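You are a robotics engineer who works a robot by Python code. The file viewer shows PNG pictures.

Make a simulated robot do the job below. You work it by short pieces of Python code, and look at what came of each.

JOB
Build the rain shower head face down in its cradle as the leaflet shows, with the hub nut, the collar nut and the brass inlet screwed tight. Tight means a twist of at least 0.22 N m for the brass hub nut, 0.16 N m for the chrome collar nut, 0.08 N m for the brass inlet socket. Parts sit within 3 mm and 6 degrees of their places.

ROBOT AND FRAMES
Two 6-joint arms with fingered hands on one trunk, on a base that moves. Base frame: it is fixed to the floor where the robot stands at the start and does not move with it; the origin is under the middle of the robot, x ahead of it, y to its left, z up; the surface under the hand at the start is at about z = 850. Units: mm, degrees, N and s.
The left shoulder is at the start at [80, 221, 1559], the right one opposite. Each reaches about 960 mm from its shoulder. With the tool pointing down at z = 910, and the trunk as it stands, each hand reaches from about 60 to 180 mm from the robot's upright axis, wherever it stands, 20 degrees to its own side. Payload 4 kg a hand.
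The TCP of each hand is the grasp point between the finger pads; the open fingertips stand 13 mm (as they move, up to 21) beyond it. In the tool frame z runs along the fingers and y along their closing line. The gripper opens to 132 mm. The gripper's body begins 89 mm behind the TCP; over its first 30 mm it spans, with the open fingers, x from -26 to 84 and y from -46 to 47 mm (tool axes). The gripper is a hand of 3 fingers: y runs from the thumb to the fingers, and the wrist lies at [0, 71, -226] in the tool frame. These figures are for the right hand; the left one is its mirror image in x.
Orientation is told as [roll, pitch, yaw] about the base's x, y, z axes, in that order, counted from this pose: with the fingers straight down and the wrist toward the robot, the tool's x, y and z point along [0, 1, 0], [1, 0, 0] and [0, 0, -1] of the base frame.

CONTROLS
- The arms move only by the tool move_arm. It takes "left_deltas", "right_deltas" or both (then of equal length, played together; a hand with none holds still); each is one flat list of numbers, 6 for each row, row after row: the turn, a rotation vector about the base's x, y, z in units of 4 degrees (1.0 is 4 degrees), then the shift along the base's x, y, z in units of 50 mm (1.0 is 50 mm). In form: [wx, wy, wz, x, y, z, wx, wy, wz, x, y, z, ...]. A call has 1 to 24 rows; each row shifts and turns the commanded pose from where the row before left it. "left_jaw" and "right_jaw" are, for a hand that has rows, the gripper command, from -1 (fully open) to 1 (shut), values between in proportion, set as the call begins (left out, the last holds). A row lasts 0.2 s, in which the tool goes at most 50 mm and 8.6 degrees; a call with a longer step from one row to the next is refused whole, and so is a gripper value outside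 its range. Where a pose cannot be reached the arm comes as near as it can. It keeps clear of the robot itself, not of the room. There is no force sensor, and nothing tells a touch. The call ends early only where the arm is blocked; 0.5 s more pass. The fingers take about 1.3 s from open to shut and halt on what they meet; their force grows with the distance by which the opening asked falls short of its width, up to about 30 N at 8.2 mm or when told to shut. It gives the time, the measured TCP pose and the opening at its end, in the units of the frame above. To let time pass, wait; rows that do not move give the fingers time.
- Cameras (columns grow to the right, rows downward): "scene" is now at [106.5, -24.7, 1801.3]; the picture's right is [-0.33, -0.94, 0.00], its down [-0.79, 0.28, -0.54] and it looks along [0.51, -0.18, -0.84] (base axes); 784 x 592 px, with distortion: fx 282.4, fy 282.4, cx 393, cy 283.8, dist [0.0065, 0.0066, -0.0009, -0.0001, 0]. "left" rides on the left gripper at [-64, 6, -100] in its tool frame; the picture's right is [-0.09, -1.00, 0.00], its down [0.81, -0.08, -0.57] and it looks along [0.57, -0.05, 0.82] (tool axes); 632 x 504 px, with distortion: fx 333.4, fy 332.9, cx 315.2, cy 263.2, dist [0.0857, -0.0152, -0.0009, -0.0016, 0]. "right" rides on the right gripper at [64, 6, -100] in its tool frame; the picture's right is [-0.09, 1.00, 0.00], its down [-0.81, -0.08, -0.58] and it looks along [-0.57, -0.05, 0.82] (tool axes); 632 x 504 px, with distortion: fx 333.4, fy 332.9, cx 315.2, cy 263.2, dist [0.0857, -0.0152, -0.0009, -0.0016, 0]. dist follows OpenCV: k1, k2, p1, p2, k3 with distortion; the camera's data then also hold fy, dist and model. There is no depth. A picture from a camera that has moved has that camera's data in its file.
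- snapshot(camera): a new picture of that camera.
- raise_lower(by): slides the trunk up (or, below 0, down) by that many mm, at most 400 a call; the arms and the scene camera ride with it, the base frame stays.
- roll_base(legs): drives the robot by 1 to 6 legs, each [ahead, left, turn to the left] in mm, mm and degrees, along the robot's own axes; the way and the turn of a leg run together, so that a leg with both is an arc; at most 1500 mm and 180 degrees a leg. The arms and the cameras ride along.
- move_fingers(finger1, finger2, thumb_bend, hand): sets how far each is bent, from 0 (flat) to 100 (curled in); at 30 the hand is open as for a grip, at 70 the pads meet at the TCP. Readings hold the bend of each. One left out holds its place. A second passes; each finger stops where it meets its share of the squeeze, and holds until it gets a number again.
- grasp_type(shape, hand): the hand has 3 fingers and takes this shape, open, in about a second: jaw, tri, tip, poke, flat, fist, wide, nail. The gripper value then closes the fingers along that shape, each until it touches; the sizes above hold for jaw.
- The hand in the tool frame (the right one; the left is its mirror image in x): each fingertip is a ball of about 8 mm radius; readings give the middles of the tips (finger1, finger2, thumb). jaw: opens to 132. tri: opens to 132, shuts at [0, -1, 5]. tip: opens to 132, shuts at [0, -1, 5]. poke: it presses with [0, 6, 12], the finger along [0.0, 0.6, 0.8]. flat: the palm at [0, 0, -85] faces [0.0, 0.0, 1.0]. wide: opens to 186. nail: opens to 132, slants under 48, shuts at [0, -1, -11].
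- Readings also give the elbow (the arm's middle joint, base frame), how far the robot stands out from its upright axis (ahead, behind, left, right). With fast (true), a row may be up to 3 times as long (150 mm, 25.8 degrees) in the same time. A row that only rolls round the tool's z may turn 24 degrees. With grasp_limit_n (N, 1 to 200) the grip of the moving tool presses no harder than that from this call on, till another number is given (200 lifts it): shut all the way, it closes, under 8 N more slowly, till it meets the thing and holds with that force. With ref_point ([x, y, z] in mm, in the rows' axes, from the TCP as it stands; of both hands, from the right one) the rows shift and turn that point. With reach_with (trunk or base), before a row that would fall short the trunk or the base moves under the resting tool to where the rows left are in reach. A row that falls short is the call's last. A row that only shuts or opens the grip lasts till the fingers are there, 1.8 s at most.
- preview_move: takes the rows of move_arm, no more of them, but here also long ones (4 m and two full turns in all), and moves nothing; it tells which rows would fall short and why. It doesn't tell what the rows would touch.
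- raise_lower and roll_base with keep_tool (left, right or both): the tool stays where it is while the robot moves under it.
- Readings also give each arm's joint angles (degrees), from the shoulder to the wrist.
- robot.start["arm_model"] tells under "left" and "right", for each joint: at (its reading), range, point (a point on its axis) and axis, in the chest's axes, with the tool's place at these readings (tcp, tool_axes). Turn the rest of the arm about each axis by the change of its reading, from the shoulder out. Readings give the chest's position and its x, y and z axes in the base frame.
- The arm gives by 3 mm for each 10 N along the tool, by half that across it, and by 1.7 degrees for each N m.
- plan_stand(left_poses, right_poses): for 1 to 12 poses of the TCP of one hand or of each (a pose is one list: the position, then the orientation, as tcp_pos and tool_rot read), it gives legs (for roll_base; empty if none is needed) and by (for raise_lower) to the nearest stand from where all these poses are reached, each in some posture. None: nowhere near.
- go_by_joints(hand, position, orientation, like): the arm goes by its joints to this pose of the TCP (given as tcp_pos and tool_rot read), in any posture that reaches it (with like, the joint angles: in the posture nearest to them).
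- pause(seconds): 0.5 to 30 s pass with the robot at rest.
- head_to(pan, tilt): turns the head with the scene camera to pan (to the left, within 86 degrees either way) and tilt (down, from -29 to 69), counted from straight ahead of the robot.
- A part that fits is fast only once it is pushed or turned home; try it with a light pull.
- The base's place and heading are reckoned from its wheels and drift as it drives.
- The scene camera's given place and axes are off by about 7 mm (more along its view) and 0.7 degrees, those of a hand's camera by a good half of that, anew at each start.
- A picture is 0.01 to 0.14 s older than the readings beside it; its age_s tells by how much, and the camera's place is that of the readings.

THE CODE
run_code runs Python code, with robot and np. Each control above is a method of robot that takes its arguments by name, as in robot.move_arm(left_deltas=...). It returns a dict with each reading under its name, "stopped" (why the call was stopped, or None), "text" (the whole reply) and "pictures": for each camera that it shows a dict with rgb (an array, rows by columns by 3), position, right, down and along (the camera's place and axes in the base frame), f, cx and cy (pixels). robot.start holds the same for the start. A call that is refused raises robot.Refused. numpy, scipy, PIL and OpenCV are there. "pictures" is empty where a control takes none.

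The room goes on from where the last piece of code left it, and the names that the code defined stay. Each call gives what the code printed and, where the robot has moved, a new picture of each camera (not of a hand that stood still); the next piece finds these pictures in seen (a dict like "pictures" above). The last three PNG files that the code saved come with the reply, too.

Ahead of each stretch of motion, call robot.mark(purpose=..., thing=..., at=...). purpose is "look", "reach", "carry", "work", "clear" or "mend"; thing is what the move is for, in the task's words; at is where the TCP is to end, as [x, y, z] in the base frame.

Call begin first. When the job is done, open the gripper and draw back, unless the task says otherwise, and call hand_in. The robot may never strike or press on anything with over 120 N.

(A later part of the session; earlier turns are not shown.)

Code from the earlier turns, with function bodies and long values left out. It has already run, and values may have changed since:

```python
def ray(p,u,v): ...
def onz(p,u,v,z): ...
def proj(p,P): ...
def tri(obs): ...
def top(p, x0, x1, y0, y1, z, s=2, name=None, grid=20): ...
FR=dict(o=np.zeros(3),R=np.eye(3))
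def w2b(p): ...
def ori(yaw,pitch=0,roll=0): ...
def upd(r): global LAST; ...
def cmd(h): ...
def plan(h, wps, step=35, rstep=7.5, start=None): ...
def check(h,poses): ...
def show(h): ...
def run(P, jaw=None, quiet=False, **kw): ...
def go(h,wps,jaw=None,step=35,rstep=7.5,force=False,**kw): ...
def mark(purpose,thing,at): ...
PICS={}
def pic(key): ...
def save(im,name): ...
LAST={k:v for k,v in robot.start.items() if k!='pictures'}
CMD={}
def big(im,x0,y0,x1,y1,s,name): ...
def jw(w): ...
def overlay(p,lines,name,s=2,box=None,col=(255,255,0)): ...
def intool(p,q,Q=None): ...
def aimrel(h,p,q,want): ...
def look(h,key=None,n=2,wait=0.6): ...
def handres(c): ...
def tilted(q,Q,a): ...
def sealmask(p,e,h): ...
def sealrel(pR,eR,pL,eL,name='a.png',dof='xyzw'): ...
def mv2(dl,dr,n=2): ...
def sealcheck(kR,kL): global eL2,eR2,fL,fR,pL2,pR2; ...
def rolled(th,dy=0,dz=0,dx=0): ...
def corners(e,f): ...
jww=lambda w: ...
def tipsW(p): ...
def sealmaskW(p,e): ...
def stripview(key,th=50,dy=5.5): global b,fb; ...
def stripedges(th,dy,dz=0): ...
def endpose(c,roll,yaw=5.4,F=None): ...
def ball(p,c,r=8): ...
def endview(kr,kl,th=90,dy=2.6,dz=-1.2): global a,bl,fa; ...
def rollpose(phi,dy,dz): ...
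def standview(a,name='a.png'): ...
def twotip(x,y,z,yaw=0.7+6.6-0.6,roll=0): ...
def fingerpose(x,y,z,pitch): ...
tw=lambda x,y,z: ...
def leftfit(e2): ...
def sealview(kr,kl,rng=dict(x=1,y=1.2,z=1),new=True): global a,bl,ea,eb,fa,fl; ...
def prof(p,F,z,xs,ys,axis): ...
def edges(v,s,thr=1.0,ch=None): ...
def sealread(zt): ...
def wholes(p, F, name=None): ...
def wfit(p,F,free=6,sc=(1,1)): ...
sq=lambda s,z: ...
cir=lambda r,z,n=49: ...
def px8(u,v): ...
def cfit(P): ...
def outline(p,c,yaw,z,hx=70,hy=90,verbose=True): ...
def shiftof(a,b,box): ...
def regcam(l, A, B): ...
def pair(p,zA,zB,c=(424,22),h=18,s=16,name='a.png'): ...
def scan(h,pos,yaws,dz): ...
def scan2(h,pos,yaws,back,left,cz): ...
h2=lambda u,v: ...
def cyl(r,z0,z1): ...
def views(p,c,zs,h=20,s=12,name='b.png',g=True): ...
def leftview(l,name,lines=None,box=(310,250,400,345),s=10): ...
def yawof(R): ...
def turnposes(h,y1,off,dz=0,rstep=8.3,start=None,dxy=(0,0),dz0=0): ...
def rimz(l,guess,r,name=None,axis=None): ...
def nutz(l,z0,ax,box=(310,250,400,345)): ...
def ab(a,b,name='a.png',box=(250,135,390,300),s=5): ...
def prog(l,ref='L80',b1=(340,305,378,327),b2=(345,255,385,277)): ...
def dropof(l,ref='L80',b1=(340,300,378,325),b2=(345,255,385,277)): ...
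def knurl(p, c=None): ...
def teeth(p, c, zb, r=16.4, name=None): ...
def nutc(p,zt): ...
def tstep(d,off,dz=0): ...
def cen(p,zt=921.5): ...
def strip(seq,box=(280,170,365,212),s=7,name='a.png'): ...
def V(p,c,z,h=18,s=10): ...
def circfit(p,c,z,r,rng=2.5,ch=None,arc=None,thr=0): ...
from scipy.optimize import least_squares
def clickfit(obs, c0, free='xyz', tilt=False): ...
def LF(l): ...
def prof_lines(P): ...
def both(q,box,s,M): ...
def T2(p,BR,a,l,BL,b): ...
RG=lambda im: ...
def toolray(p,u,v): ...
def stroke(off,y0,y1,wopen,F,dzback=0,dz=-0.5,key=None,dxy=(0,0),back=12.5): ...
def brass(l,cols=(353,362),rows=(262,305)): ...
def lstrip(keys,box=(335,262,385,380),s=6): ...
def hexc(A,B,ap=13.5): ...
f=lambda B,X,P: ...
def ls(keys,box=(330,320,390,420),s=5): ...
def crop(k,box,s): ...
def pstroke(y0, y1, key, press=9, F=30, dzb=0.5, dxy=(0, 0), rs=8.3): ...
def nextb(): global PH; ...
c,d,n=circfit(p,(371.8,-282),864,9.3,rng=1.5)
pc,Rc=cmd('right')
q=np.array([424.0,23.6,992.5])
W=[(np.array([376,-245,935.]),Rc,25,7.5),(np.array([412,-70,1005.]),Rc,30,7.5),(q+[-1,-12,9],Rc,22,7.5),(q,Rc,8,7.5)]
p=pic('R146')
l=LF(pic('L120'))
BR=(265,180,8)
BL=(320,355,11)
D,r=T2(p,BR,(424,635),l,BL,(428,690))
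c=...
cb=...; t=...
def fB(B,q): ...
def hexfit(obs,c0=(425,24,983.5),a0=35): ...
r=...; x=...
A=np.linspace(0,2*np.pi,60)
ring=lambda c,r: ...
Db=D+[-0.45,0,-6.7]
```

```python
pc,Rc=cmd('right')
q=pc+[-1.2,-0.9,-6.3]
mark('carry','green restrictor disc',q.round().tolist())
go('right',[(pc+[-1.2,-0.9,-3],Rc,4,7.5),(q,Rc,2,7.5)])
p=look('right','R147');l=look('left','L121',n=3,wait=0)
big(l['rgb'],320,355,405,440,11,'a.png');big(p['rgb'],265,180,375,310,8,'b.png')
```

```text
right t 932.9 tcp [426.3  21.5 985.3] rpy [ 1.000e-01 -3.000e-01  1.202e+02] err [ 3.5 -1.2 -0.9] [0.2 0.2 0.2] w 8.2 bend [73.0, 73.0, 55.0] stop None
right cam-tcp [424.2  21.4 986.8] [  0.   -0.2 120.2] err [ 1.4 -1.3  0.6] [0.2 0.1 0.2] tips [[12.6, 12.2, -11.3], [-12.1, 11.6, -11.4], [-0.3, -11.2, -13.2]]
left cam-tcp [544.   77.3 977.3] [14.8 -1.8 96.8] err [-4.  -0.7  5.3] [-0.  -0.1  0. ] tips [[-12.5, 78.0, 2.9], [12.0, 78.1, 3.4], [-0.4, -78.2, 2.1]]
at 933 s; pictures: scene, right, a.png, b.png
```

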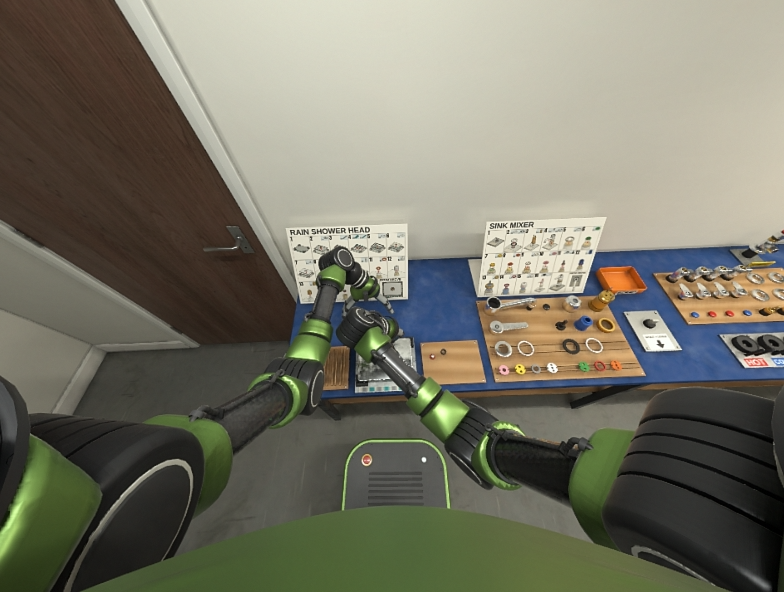

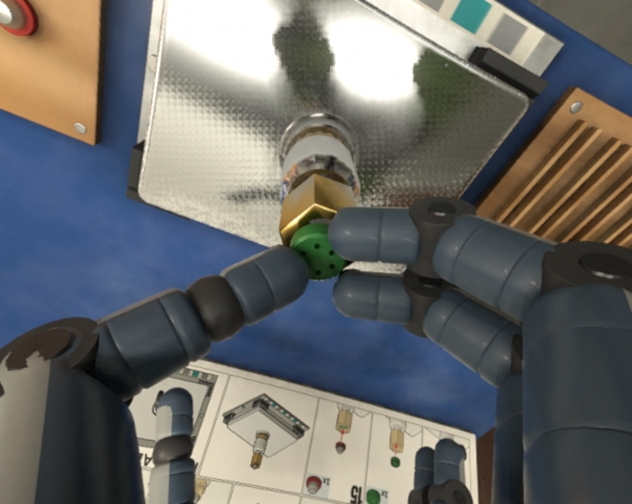

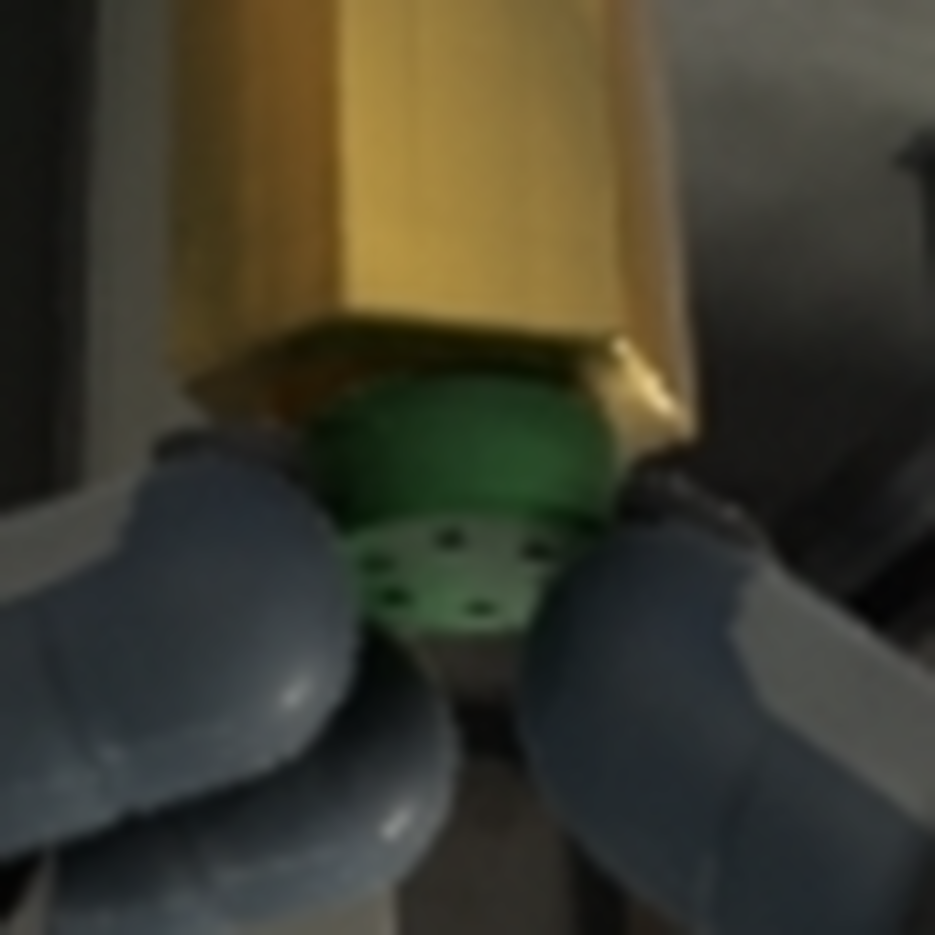

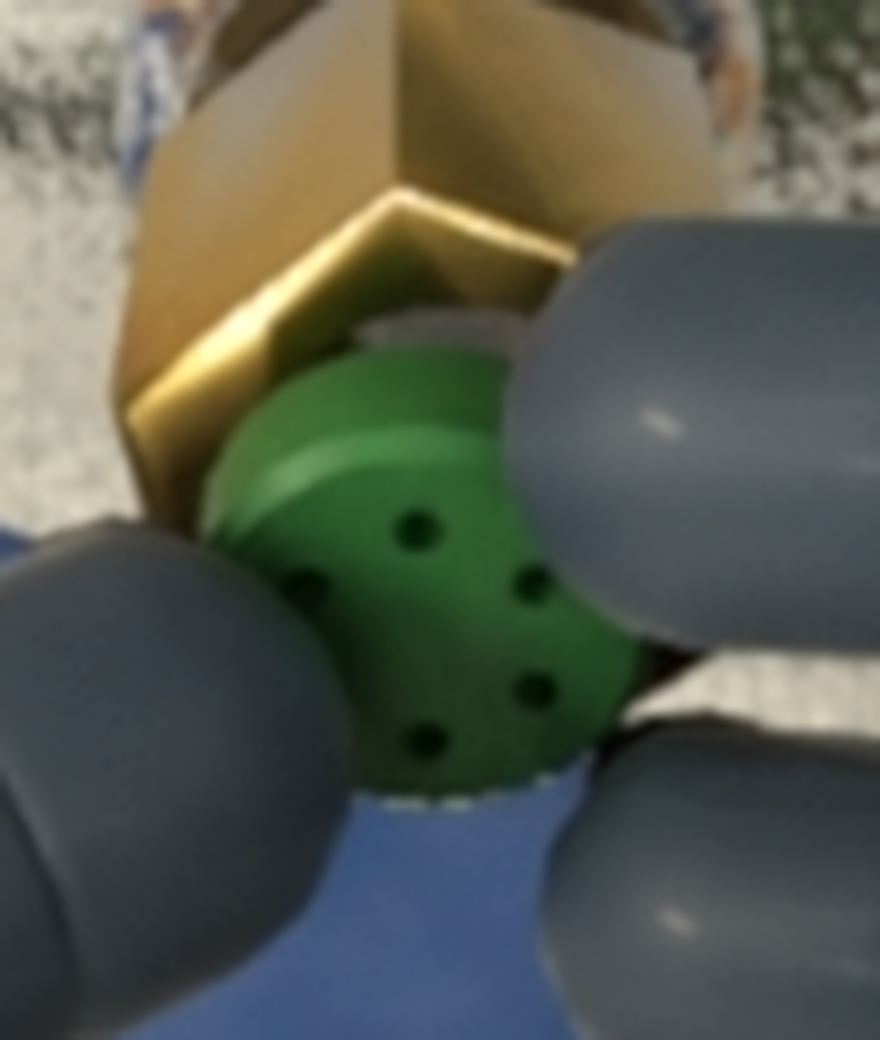

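```python
def reloff(p,l,dr,dl,nr,lr):
    D,_=T2(p,BR,dr,l,BL,dl)
    N,r1=T2(p,BR,nr,l,BL,(530,492));Lc,r2=T2(p,BR,lr,l,BL,(692,432))
    return D,N,Lc
p6=pic('R146');l6=LF(pic('L120'))
D6,N6,L6=reloff(p6,l6,(424,635),(428,690),(348,72),(92,295))
p=pic('R147');l=LF(pic('L121'))
D7,N7,L7=reloff(p,l,(422,635),(466,574),(400,195),(128,418))
print(D6-N6,D7-N7,D6-L6,D7-L7)
ch=((D7-N7)-(D6-N6)+(D7-L7)-(D6-L6))/2;print('change',ch,'offset now',np.array([1.3,0.95,8.3])+ch)
```

```text
[14.10036959 10.53114165 16.04997353] [13.1180182   7.73412673  9.42592969] [ 0.29739841 16.17813961 15.90577136] [-0.81936265 13.50340302  9.24265338]
change [-1.04955623 -2.73587576 -6.64358091] offset now [ 0.25044377 -1.78587576  1.65641909]
at 933 s; pictures: none, as the robot has not moved
```

```python
pc,Rc=cmd('right')
q=pc+[-0.2,1.4,-0.3]
mark('carry','green restrictor disc',q.round().tolist())
go('right',[(q,Rc,2,7.5)])
p=look('right','R148');l=look('left','L122',n=3,wait=0)
big(l['rgb'],320,355,405,440,11,'a.png');big(p['rgb'],265,180,375,310,8,'b.png')
print(shiftof(pic('L121'),l,(352,400,370,412)),shiftof(pic('L121'),l,(345,360,380,383)),shiftof(pic('R147'),p,(295,195,330,216)))
```

```text
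right t 934.0 tcp [426.3  24.4 986.4] rpy [ 1.000e-01 -3.000e-01  1.202e+02] err [3.7 0.3 0.5] [0.2 0.2 0.2] w 8.2 bend [73.0, 73.0, 55.0] stop None
right cam-tcp [425.6  22.6 986.8] [  0.   -0.2 120.2] err [ 3.  -1.5  0.9] [0.2 0.1 0.2] tips [[12.6, 12.2, -11.3], [-12.1, 11.6, -11.4], [-0.3, -11.2, -13.2]]
left cam-tcp [544.   77.2 977.3] [14.8 -1.8 96.8] err [-4.  -0.8  5.3] [-0.  -0.1  0. ] tips [[-12.5, 78.0, 2.9], [12.0, 78.1, 3.4], [-0.4, -78.2, 2.1]]
(array([-2.44,  0.54], dtype=float32), 0.934) (array([-0.07, -0.07], dtype=float32), 0.947) (array([-4.14, -2.65], dtype=float32), 0.99)
at 935 s; pictures: scene, a.png, b.png
```

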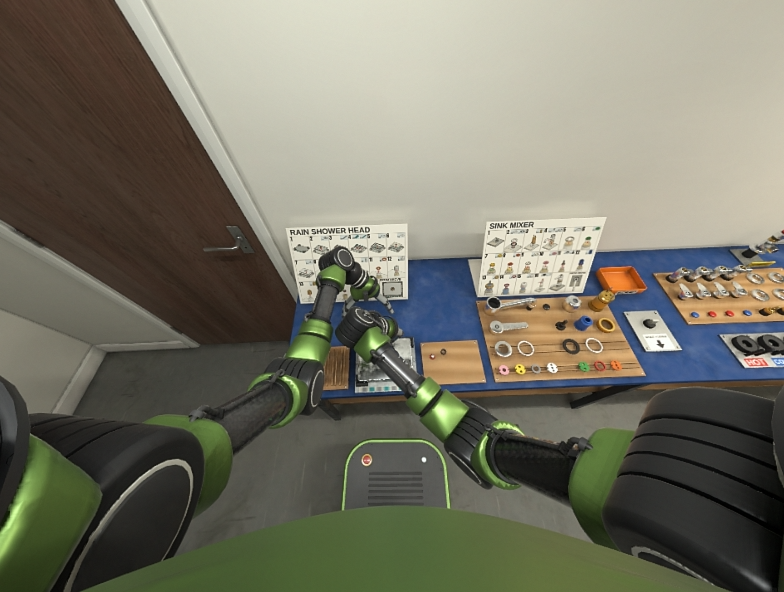

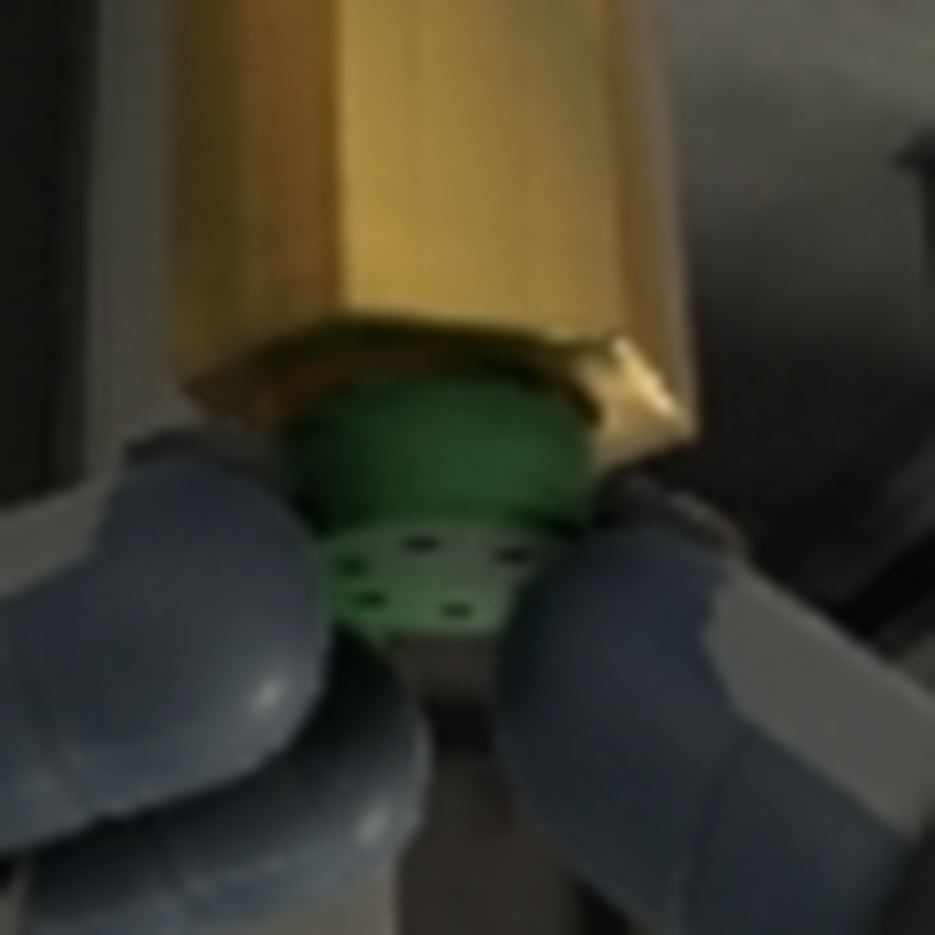

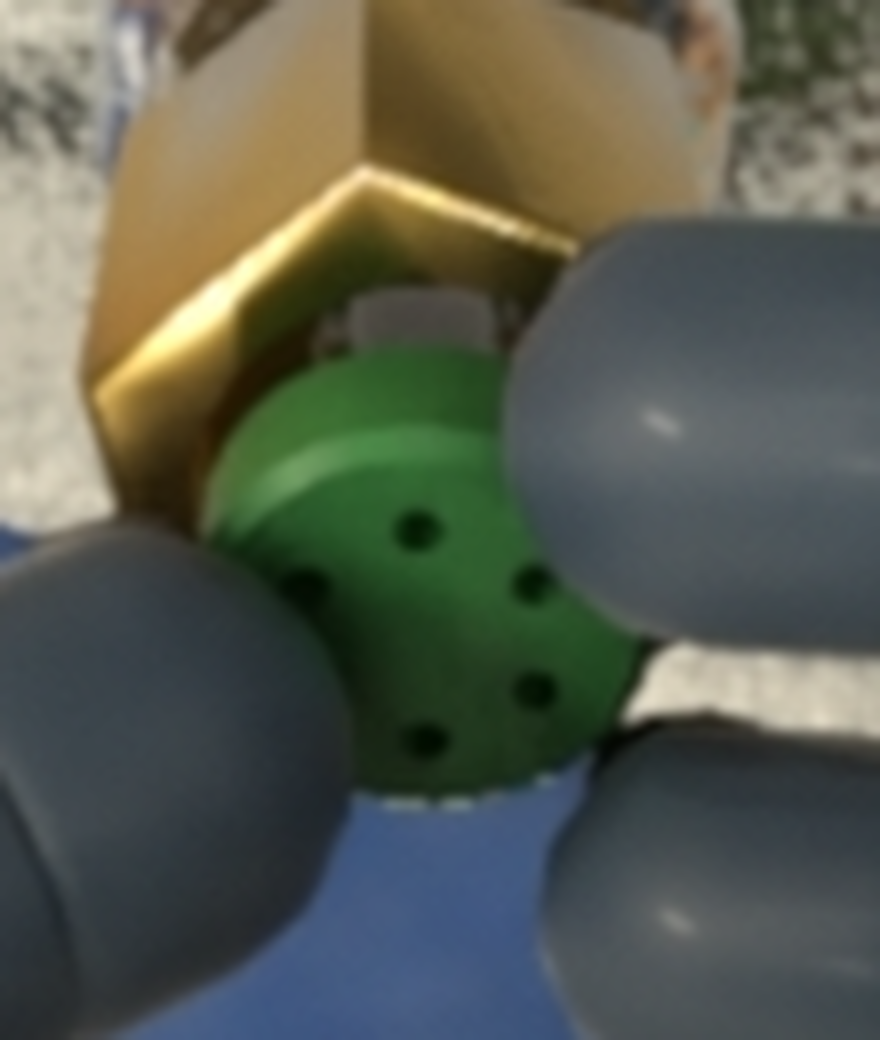

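```python
p=pic('R148');l=LF(pic('L122'))
D8,N8,L8=reloff(p,l,(422,635),(439,578),(367,174),(96,397))
ch=((D8-N8)-(D6-N6)+(D8-L8)-(D6-L6))/2;o=np.array([1.3,0.95,8.3])+ch;print('offset now',o)
pc,Rc=cmd('right')
d=-np.array([o[0],o[1],0])*0.6
q=pc+d+[0,0,-(o[2]+2.3)]
mark('carry','green restrictor disc',q.round().tolist())
go('right',[(q,Rc,1.1,7.5)])
p=look('right','R149');l=look('left','L123',n=3,wait=0)
big(l['rgb'],320,355,405,440,11,'a.png');big(p['rgb'],265,180,375,310,8,'b.png')
```

```text
offset now [ 0.33598783 -0.26865513  2.02960625]
right t 935.9 tcp [424.7  24.5 983.6] rpy [ 1.000e-01 -3.000e-01  1.202e+02] err [2.3 0.2 2. ] [0.2 0.2 0.2] w 7.5 bend [73.0, 73.0, 56.0] stop None
right cam-tcp [425.5  23.6 982.7] [  0.   -0.2 120.2] err [ 3.1 -0.6  1.1] [0.1 0.1 0.2] tips [[12.6, 12.2, -11.3], [-12.1, 11.6, -11.4], [0.0, -12.2, -12.2]]
left cam-tcp [544.   77.2 977.3] [14.8 -1.8 96.8] err [-4.  -0.8  5.3] [-0.  -0.1  0. ] tips [[-12.5, 78.0, 2.9], [12.0, 78.1, 3.4], [-0.4, -78.2, 2.1]]
at 936 s; pictures: scene, right, a.png, b.png
```

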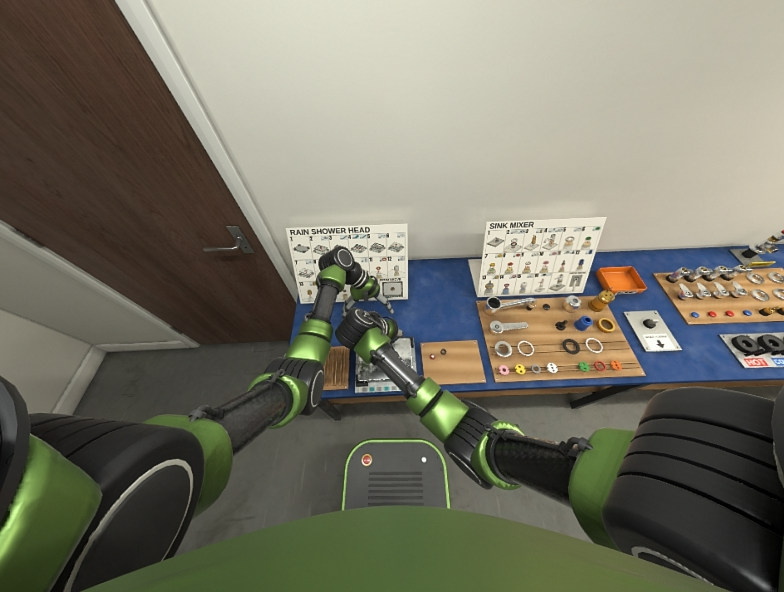

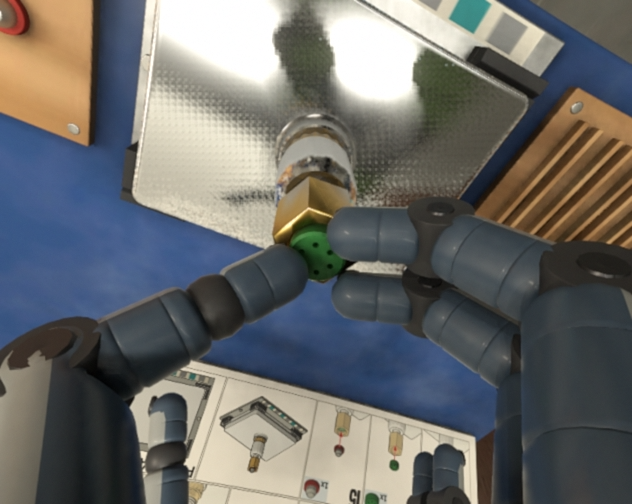

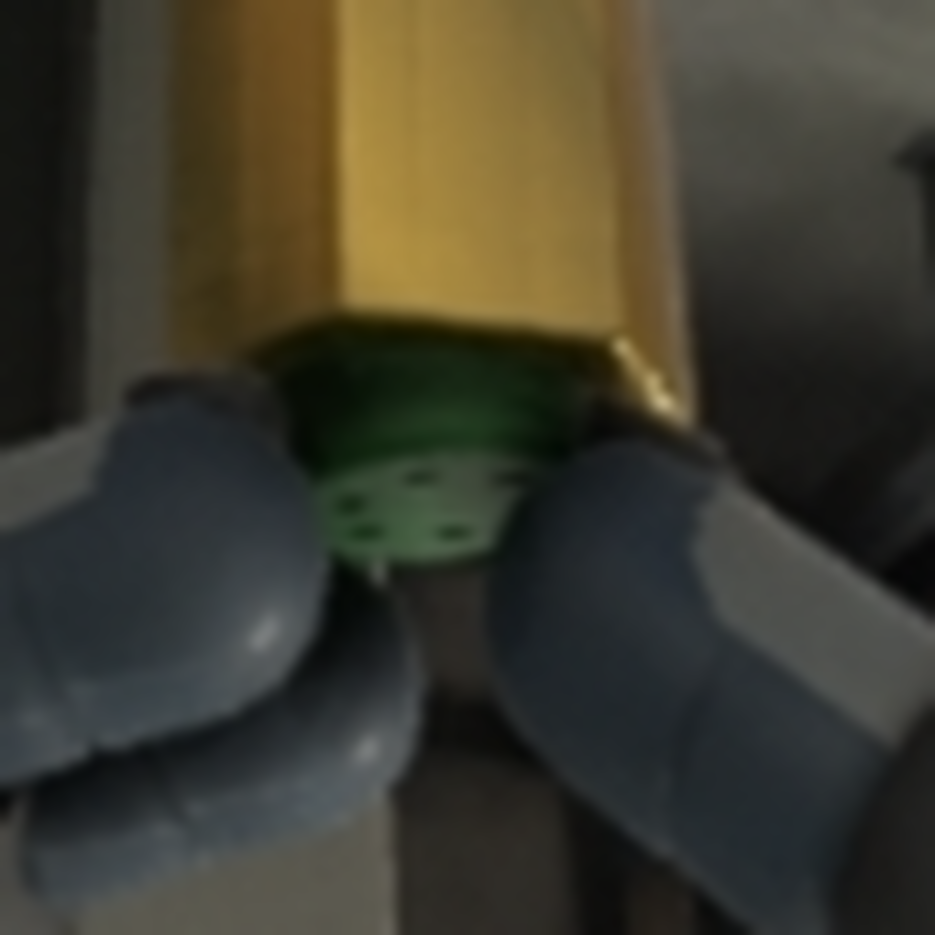

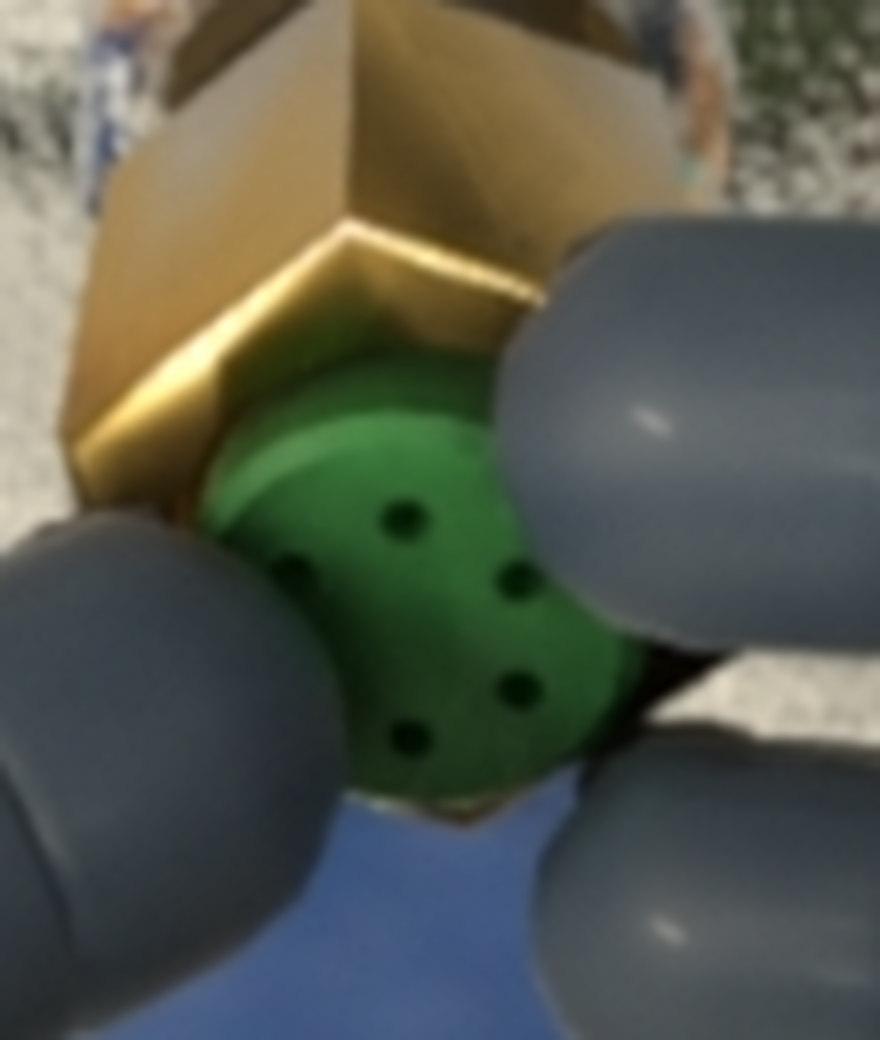

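```python
pc,Rc=cmd('right')
mark('clear','green restrictor disc',[425,23,983])
run({'right':[(pc,Rc)]},{'right':jw(24)})
p=look('right','R150');l=look('left','L124',n=3,wait=0)
big(l['rgb'],320,355,405,440,11,'a.png');big(p['rgb'],265,180,375,310,8,'b.png')
```

```text
right t 937.6 tcp [424.9  24.1 983.4] rpy [ 1.000e-01 -3.000e-01  1.202e+02] err [ 2.5 -0.2  1.8] [0.2 0.2 0.2] w 24.2 bend [69.0, 68.0, 48.0] stop None
right cam-tcp [425.6  23.7 982.8] [  0.   -0.2 120.2] err [ 3.2 -0.5  1.2] [0.1 0.1 0.2] tips [[12.2, 19.6, -11.3], [-11.6, 20.5, -11.2], [-0.6, -20.9, -12.2]]
left cam-tcp [544.   77.3 977.3] [14.8 -1.8 96.8] err [-4.  -0.7  5.3] [-0.  -0.1  0. ] tips [[-12.5, 78.0, 2.9], [12.0, 78.1, 3.4], [-0.4, -78.2, 2.1]]
at 938 s; pictures: scene, right, a.png, b.png
```

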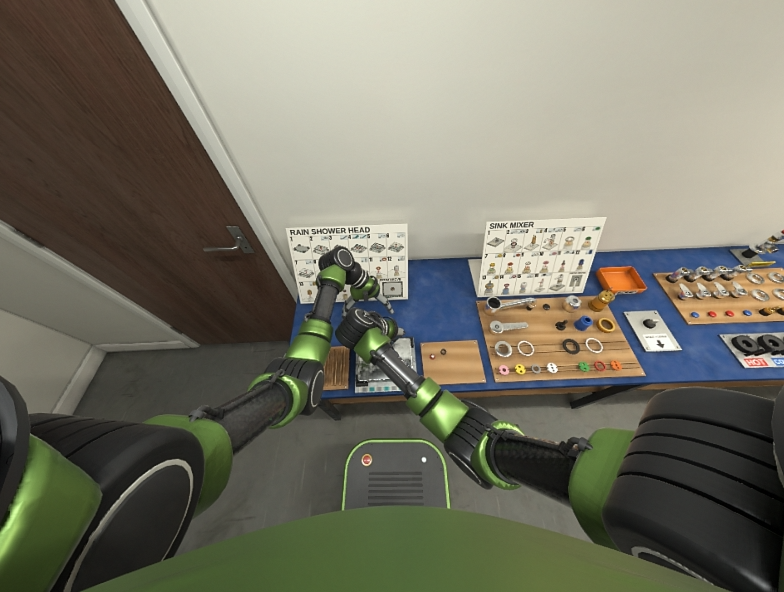

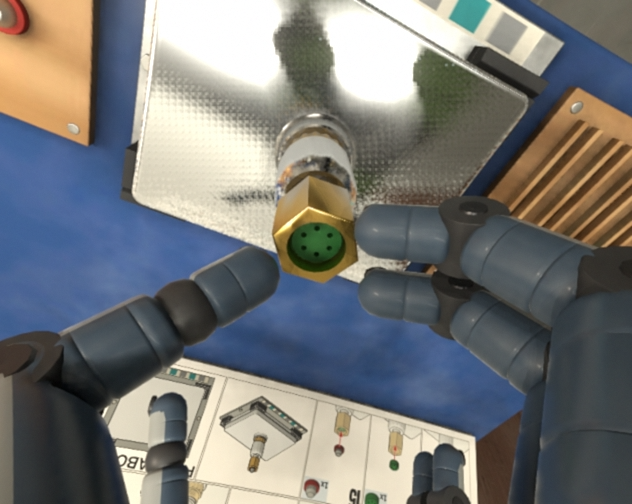

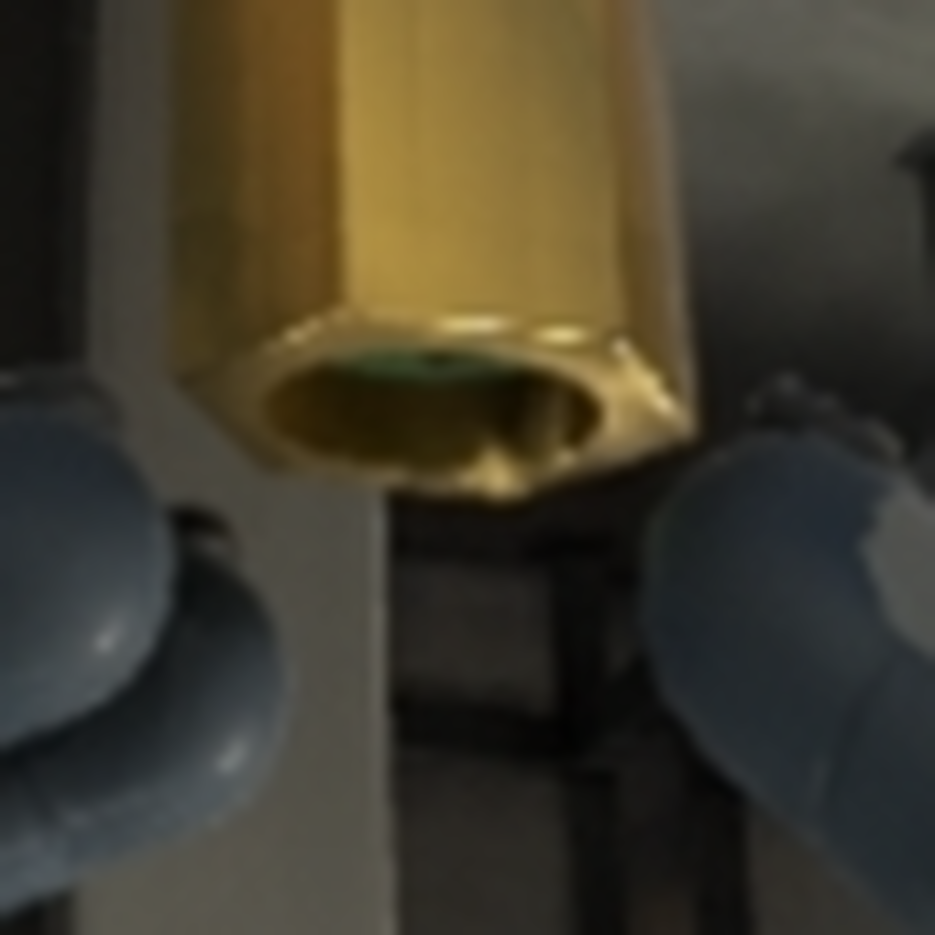

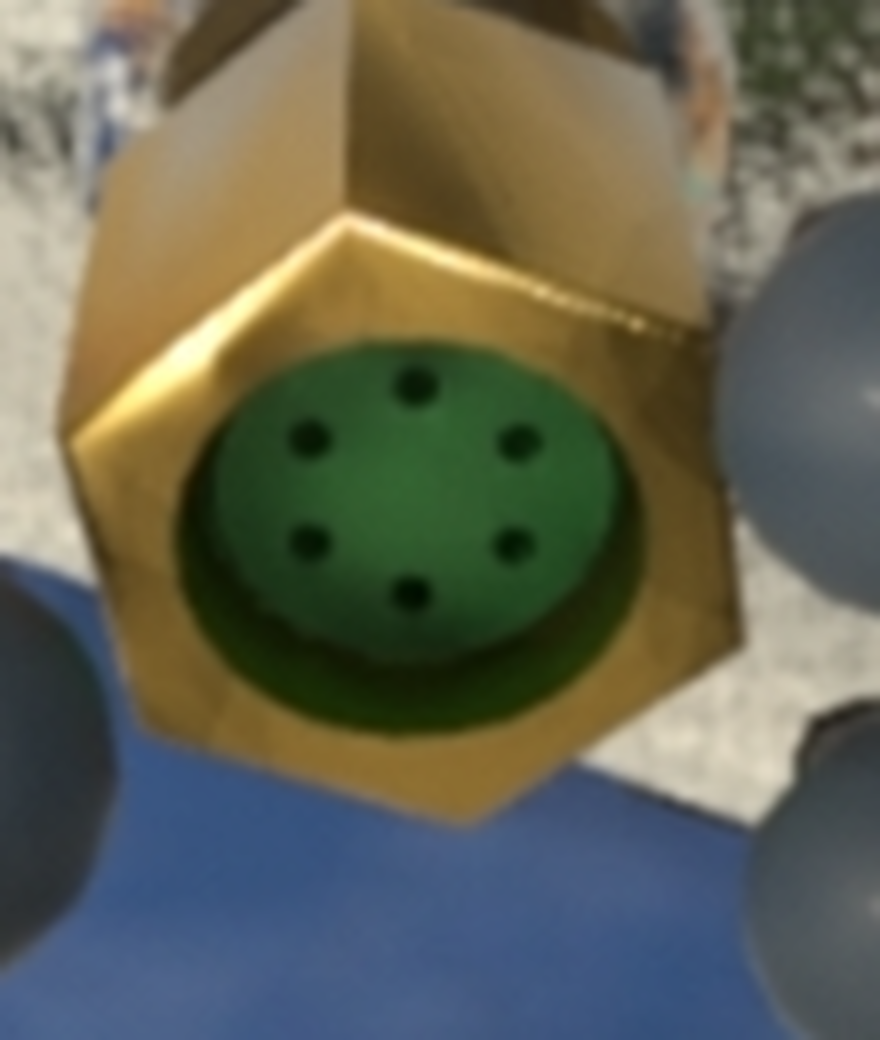

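```python
F=np.array([436,-139,864.]);rows=[]
for k in PICS:
    p=pic(k)
    if k[0]=='S' or 'along' not in p: continue
    v=F-np.array(p['position']);d=np.linalg.norm(v)
    if np.array(p['along'])@v<0.5*d or d>260: continue
    u=proj(p,F)
    if not(25<u[0]<607 and 25<u[1]<480): continue
    c=p['rgb'][int(u[1])-15:int(u[1])+15,int(u[0])-15:int(u[0])+15].astype(int)
    red=((c[...,0]-c[...,1]>55)&(c[...,1]<75)).sum()
    rows.append((round(np.degrees(np.arcsin(-v[2]/d))),round(d),k,red,u.round()))
rows=[r for r in rows if r[3]>40];rows.sort(key=lambda r:r[0])
print([(r[0],r[1],r[2]) for r in rows])
sel=rows[:8]
ims=[crop(r[2],(int(r[4][0])-25,int(r[4][1])-25,int(r[4][0])+25,int(r[4][1])+25),7) for r in sel]
save(np.vstack([np.hstack(ims[:4]),np.hstack(ims[4:8])]),'a.png')
```

```text
[(23, 225, 'R143'), (29, 184, 'R107'), (29, 183, 'R108'), (29, 181, 'R109'), (29, 237, 'R142'), (29, 236, 'R145'), (34, 193, 'R110'), (34, 193, 'R111'), (35, 198, 'R106'), (37, 176, 'R117'), (37, 178, 'R118'), (37, 178, 'R119'), (40, 162, 'R77'), (40, 161, 'R78'), (42, 216, 'R105'), (44, 177, 'R76'), (45, 176, 'R79'), (49, 216, 'R116'), (55, 234, 'R75'), (63, 179, 'R95'), (63, 177, 'R99'), (75, 223, 'R4'), (82, 175, 'R0')]
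at 938 s; pictures: a.png
```

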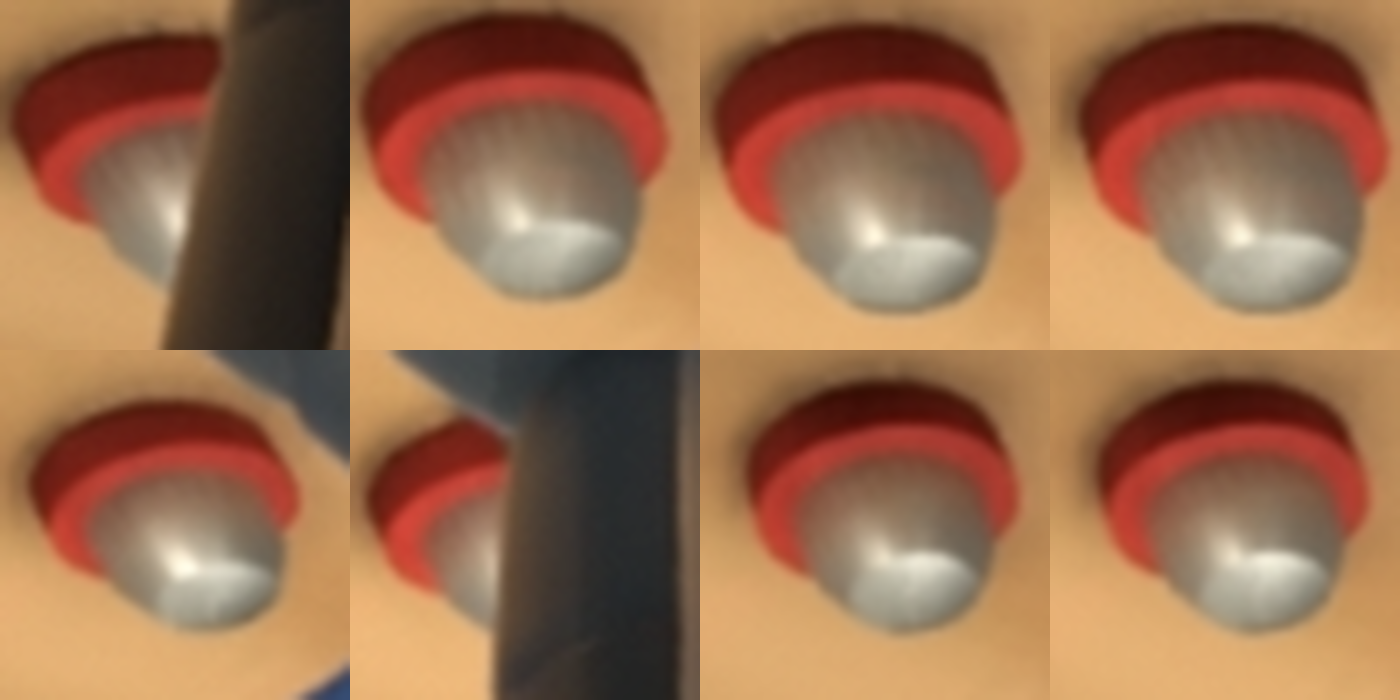

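```python
r8=[r for r in rows if r[2]=='R108'][0];p=pic('R108');x0,y0=int(r8[4][0])-25,int(r8[4][1])-25
B=(x0,y0,7)
sh=lambda L:[(a-700,b) for a,b in L]
c,_,r=clickfit([(p,B,sh([(717,130),(730,80),(790,38),(870,23),(950,38),(995,80)]),9.55,0)],(436,-139,857.7),free='xy');print(c,r)
for nm,pts,rr in (('flange top',[(728,175),(760,125),(830,90),(900,82),(980,100),(1022,155),(1000,195),(750,220)],9.55),('dome base',[(775,175),(800,135),(880,108),(950,120),(990,160)],7),('dome top',[(835,275),(870,245),(930,235),(975,265),(940,305),(880,310)],4)):
    best=[]
    for R_ in np.arange(rr-1.5,rr+1.5,0.1):
        cc,_,r=clickfit([(p,B,sh(pts),R_,0)],(c[0],c[1],864),free='z');best.append((round(float((r**2).mean()),2),round(R_,1),round(cc[2]-c[2],1)))
    print(nm,min(best))
A=np.linspace(0,2*np.pi,60)
prof=[(9.55,0),(9.55,3.8),(7,3.8),(6.6,7),(5.8,10),(4.2,13)]
save(overlay(p,[ring(c+[0,0,h],r_) for r_,h in prof],None,s=18,box=(x0,y0,x0+50,y0+50)),'a.png')
```

```text
[ 437.53 -137.23  857.7 ] [-0.2 -0.2  0.2  0.2 -0.2 -0.3]
flange top (0.03, np.float64(9.6), np.float64(4.2))
dome base (0.4, np.float64(7.1), np.float64(4.6))
dome top (0.08, np.float64(4.4), np.float64(11.3))
at 938 s; pictures: a.png
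```

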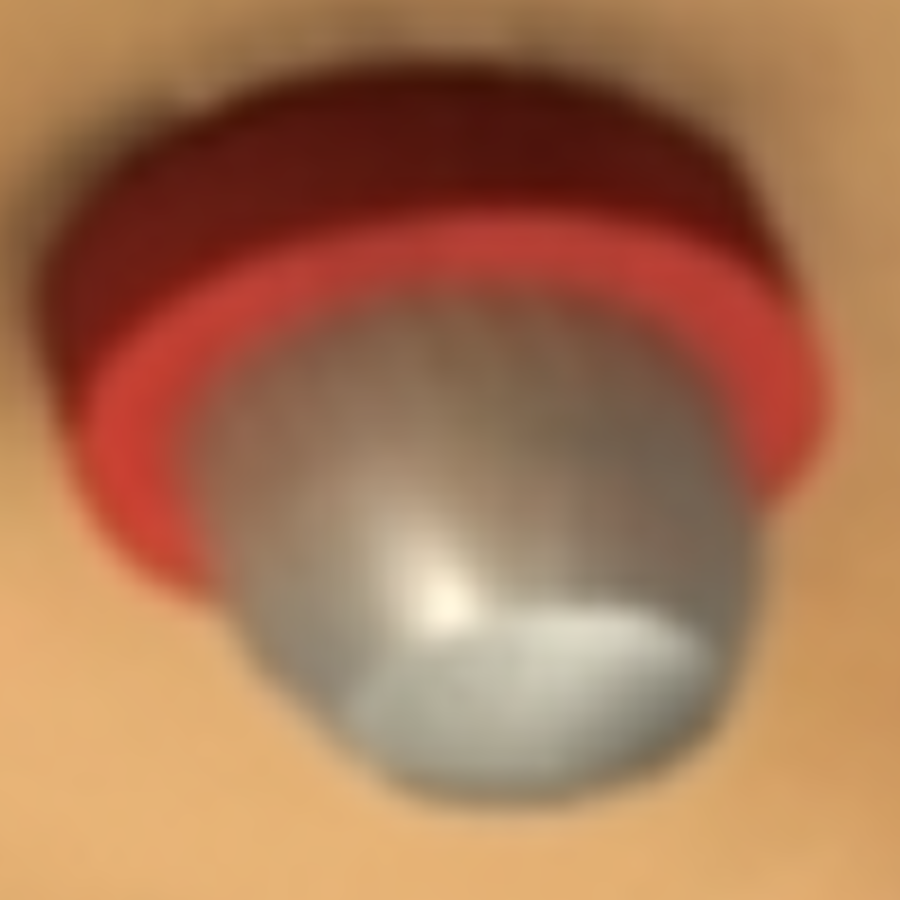

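```python
pc,Rc=cmd('right')
mark('reach','red filter',[435,-138,884])
W=[(pc+[0,0,16],Rc,16,7.5),(np.array([426,-30,1000.]),ori(133),30,7.5),(np.array([433,-125,950.]),ori(160),35,7.5),(np.array([434.5,-138,882.]),ori(165),25,7.5)]
check('right',plan('right',W))
go('right',W,jaw=jw(30))
p=look('right','R151')
views(p,(437,-138),[861.9,857.7],h=20,s=15,name='b.png')
redch=lambda im:im[...,0]-1.3*im[...,1]
c,d,n=circfit(p,(437,-138),861.9,9.55,ch=redch);print(c,d,n,intool(p,c))
```

```text
right rows 10 min margin 9 max joint step 10 end q [-20, -9, 89, -28, -49, -133] 
Traceback (most recent call last):
  File "code320", line 5, in <module>
    go('right',W,jaw=jw(30))
    ~~^^^^^^^^^^^^^^^^^^^^^^
TypeError: 'list' object is not callable
at 938 s; pictures: none, as the robot has not moved
```

```python
import dis,types
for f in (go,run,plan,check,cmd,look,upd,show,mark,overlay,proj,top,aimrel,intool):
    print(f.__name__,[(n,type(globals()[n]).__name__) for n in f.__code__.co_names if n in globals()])
dis.dis(run)
```

```text
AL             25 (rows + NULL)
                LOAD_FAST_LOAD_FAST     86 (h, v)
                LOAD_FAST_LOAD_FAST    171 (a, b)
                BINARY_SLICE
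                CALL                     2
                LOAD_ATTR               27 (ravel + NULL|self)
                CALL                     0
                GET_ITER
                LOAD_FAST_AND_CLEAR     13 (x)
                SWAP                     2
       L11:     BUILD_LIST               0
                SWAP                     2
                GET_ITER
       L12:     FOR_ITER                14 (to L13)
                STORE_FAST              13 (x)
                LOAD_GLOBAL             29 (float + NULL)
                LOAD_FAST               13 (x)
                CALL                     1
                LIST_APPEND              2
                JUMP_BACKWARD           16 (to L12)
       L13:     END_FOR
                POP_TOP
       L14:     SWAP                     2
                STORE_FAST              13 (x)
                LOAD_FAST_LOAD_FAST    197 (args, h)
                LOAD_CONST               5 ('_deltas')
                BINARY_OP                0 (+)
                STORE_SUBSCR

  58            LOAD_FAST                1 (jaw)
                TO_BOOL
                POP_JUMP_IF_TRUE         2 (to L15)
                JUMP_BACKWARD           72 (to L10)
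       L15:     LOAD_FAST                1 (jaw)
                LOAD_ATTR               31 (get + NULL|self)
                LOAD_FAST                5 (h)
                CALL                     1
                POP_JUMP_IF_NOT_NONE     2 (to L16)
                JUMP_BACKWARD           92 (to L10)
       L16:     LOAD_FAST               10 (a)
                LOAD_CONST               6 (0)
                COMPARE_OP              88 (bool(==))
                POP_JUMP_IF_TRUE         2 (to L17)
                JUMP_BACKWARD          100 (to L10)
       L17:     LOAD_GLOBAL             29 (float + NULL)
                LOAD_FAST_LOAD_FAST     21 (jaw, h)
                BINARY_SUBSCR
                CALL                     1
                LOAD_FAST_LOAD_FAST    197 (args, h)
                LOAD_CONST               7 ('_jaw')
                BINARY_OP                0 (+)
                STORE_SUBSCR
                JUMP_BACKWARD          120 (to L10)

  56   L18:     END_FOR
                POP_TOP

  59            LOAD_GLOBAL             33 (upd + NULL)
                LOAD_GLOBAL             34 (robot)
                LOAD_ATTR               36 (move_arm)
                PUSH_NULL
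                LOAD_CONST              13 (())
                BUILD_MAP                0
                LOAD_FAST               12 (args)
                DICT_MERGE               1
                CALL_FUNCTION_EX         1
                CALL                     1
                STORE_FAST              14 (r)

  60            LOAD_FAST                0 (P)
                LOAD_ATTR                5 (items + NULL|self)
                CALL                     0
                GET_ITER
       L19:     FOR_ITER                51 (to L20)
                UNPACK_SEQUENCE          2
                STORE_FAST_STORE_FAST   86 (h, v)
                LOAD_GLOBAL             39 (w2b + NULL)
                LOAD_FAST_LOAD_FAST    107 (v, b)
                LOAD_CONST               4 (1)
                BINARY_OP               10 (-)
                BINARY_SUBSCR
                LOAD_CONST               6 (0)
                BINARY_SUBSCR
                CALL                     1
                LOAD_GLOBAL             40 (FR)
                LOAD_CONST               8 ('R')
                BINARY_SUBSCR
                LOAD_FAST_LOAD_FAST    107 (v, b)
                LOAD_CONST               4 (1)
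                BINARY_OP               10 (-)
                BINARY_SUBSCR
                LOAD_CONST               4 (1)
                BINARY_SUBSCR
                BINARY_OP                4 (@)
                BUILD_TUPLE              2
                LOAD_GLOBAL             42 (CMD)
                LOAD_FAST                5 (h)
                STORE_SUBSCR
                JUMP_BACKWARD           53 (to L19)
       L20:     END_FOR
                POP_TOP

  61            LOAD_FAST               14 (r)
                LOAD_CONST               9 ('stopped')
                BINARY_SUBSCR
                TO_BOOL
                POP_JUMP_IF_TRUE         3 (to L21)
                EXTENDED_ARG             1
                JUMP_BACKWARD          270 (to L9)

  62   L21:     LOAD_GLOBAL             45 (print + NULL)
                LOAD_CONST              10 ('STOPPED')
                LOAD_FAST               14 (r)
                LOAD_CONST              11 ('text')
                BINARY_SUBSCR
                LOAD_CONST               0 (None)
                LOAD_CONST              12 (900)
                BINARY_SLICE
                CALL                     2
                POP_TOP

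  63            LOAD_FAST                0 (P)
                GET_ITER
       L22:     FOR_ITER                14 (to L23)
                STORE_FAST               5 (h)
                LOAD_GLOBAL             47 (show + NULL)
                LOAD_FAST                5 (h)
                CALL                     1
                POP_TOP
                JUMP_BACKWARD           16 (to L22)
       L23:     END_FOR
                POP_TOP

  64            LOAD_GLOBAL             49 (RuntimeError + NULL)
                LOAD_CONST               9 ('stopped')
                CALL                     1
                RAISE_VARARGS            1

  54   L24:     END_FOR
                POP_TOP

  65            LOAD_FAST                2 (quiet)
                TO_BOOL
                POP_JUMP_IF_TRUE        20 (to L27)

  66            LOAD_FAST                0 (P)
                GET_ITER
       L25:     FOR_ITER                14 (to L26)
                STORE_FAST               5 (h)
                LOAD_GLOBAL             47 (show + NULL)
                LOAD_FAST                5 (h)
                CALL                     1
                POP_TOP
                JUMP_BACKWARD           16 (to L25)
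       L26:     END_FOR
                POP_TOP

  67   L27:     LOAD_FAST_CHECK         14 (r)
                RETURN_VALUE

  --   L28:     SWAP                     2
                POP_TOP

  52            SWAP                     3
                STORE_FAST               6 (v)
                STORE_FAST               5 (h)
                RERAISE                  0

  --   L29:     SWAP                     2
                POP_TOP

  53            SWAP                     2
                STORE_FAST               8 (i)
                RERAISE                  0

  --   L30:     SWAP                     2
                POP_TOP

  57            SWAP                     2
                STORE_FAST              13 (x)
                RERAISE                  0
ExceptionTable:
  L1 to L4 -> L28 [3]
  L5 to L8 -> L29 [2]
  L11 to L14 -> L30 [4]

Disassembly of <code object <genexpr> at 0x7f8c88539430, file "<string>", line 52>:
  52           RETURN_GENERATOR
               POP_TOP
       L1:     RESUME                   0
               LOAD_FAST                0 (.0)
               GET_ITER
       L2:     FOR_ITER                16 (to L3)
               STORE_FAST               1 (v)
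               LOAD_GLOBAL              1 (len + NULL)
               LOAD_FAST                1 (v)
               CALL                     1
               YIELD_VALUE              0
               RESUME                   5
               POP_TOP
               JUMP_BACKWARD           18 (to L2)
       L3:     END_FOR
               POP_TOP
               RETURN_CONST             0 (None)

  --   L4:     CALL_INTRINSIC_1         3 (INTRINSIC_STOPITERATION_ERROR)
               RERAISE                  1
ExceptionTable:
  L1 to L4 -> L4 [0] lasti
at 938 s; pictures: none, as the robot has not moved
```

```python
from scipy.spatial.transform import Rotation as _Rot
def rows(h,poses):
    p0,R0=CMD[h];out=[]
    for p_,R_ in poses:
        p1=w2b(p_);R1=FR['R']@R_
        out.append(np.r_[np.degrees(_Rot.from_matrix(R1@R0.T).as_rotvec())/4,(p1-p0)/50]);p0,R0=p1,R1
    return np.array(out)
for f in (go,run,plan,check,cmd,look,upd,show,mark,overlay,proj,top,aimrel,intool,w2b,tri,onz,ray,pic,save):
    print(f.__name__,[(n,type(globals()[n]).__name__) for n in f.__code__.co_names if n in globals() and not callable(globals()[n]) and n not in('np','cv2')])
P=plan('right',W);Rr=rows('right',P);print(Rr.round(2))
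pv=robot.preview_move(right_deltas=[float(x) for x in Rr.ravel()]);print(pv['text'][:600])
print(w2b(W[-1][0]),CMD['right'][0],LAST.get('right',{}).get('tcp_pos') if isinstance(LAST.get('right'),dict) else [k for k in LAST][:12])
```

```text
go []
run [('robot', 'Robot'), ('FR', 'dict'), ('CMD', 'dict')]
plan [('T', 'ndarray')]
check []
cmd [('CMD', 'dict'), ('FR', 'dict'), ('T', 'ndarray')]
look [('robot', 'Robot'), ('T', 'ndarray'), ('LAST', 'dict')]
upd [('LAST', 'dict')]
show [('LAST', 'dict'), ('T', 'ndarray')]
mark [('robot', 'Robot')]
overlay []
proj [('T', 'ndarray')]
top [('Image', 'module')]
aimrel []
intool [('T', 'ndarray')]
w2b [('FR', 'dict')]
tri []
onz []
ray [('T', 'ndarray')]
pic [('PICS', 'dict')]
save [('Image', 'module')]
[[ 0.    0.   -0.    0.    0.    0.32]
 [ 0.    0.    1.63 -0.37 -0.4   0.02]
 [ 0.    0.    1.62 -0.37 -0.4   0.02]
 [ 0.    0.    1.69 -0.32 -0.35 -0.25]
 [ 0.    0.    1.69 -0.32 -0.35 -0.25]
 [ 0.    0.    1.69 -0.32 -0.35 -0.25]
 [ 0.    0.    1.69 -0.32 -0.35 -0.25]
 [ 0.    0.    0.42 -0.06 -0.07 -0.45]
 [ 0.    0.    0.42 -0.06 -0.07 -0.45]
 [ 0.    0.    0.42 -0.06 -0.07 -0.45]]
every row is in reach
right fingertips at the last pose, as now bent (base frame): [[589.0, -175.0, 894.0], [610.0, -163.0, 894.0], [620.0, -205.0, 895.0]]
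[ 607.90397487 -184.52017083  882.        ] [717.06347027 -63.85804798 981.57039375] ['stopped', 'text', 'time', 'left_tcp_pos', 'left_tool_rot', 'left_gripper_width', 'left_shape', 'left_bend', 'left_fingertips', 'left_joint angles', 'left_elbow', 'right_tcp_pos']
at 938 s; pictures: scene
```

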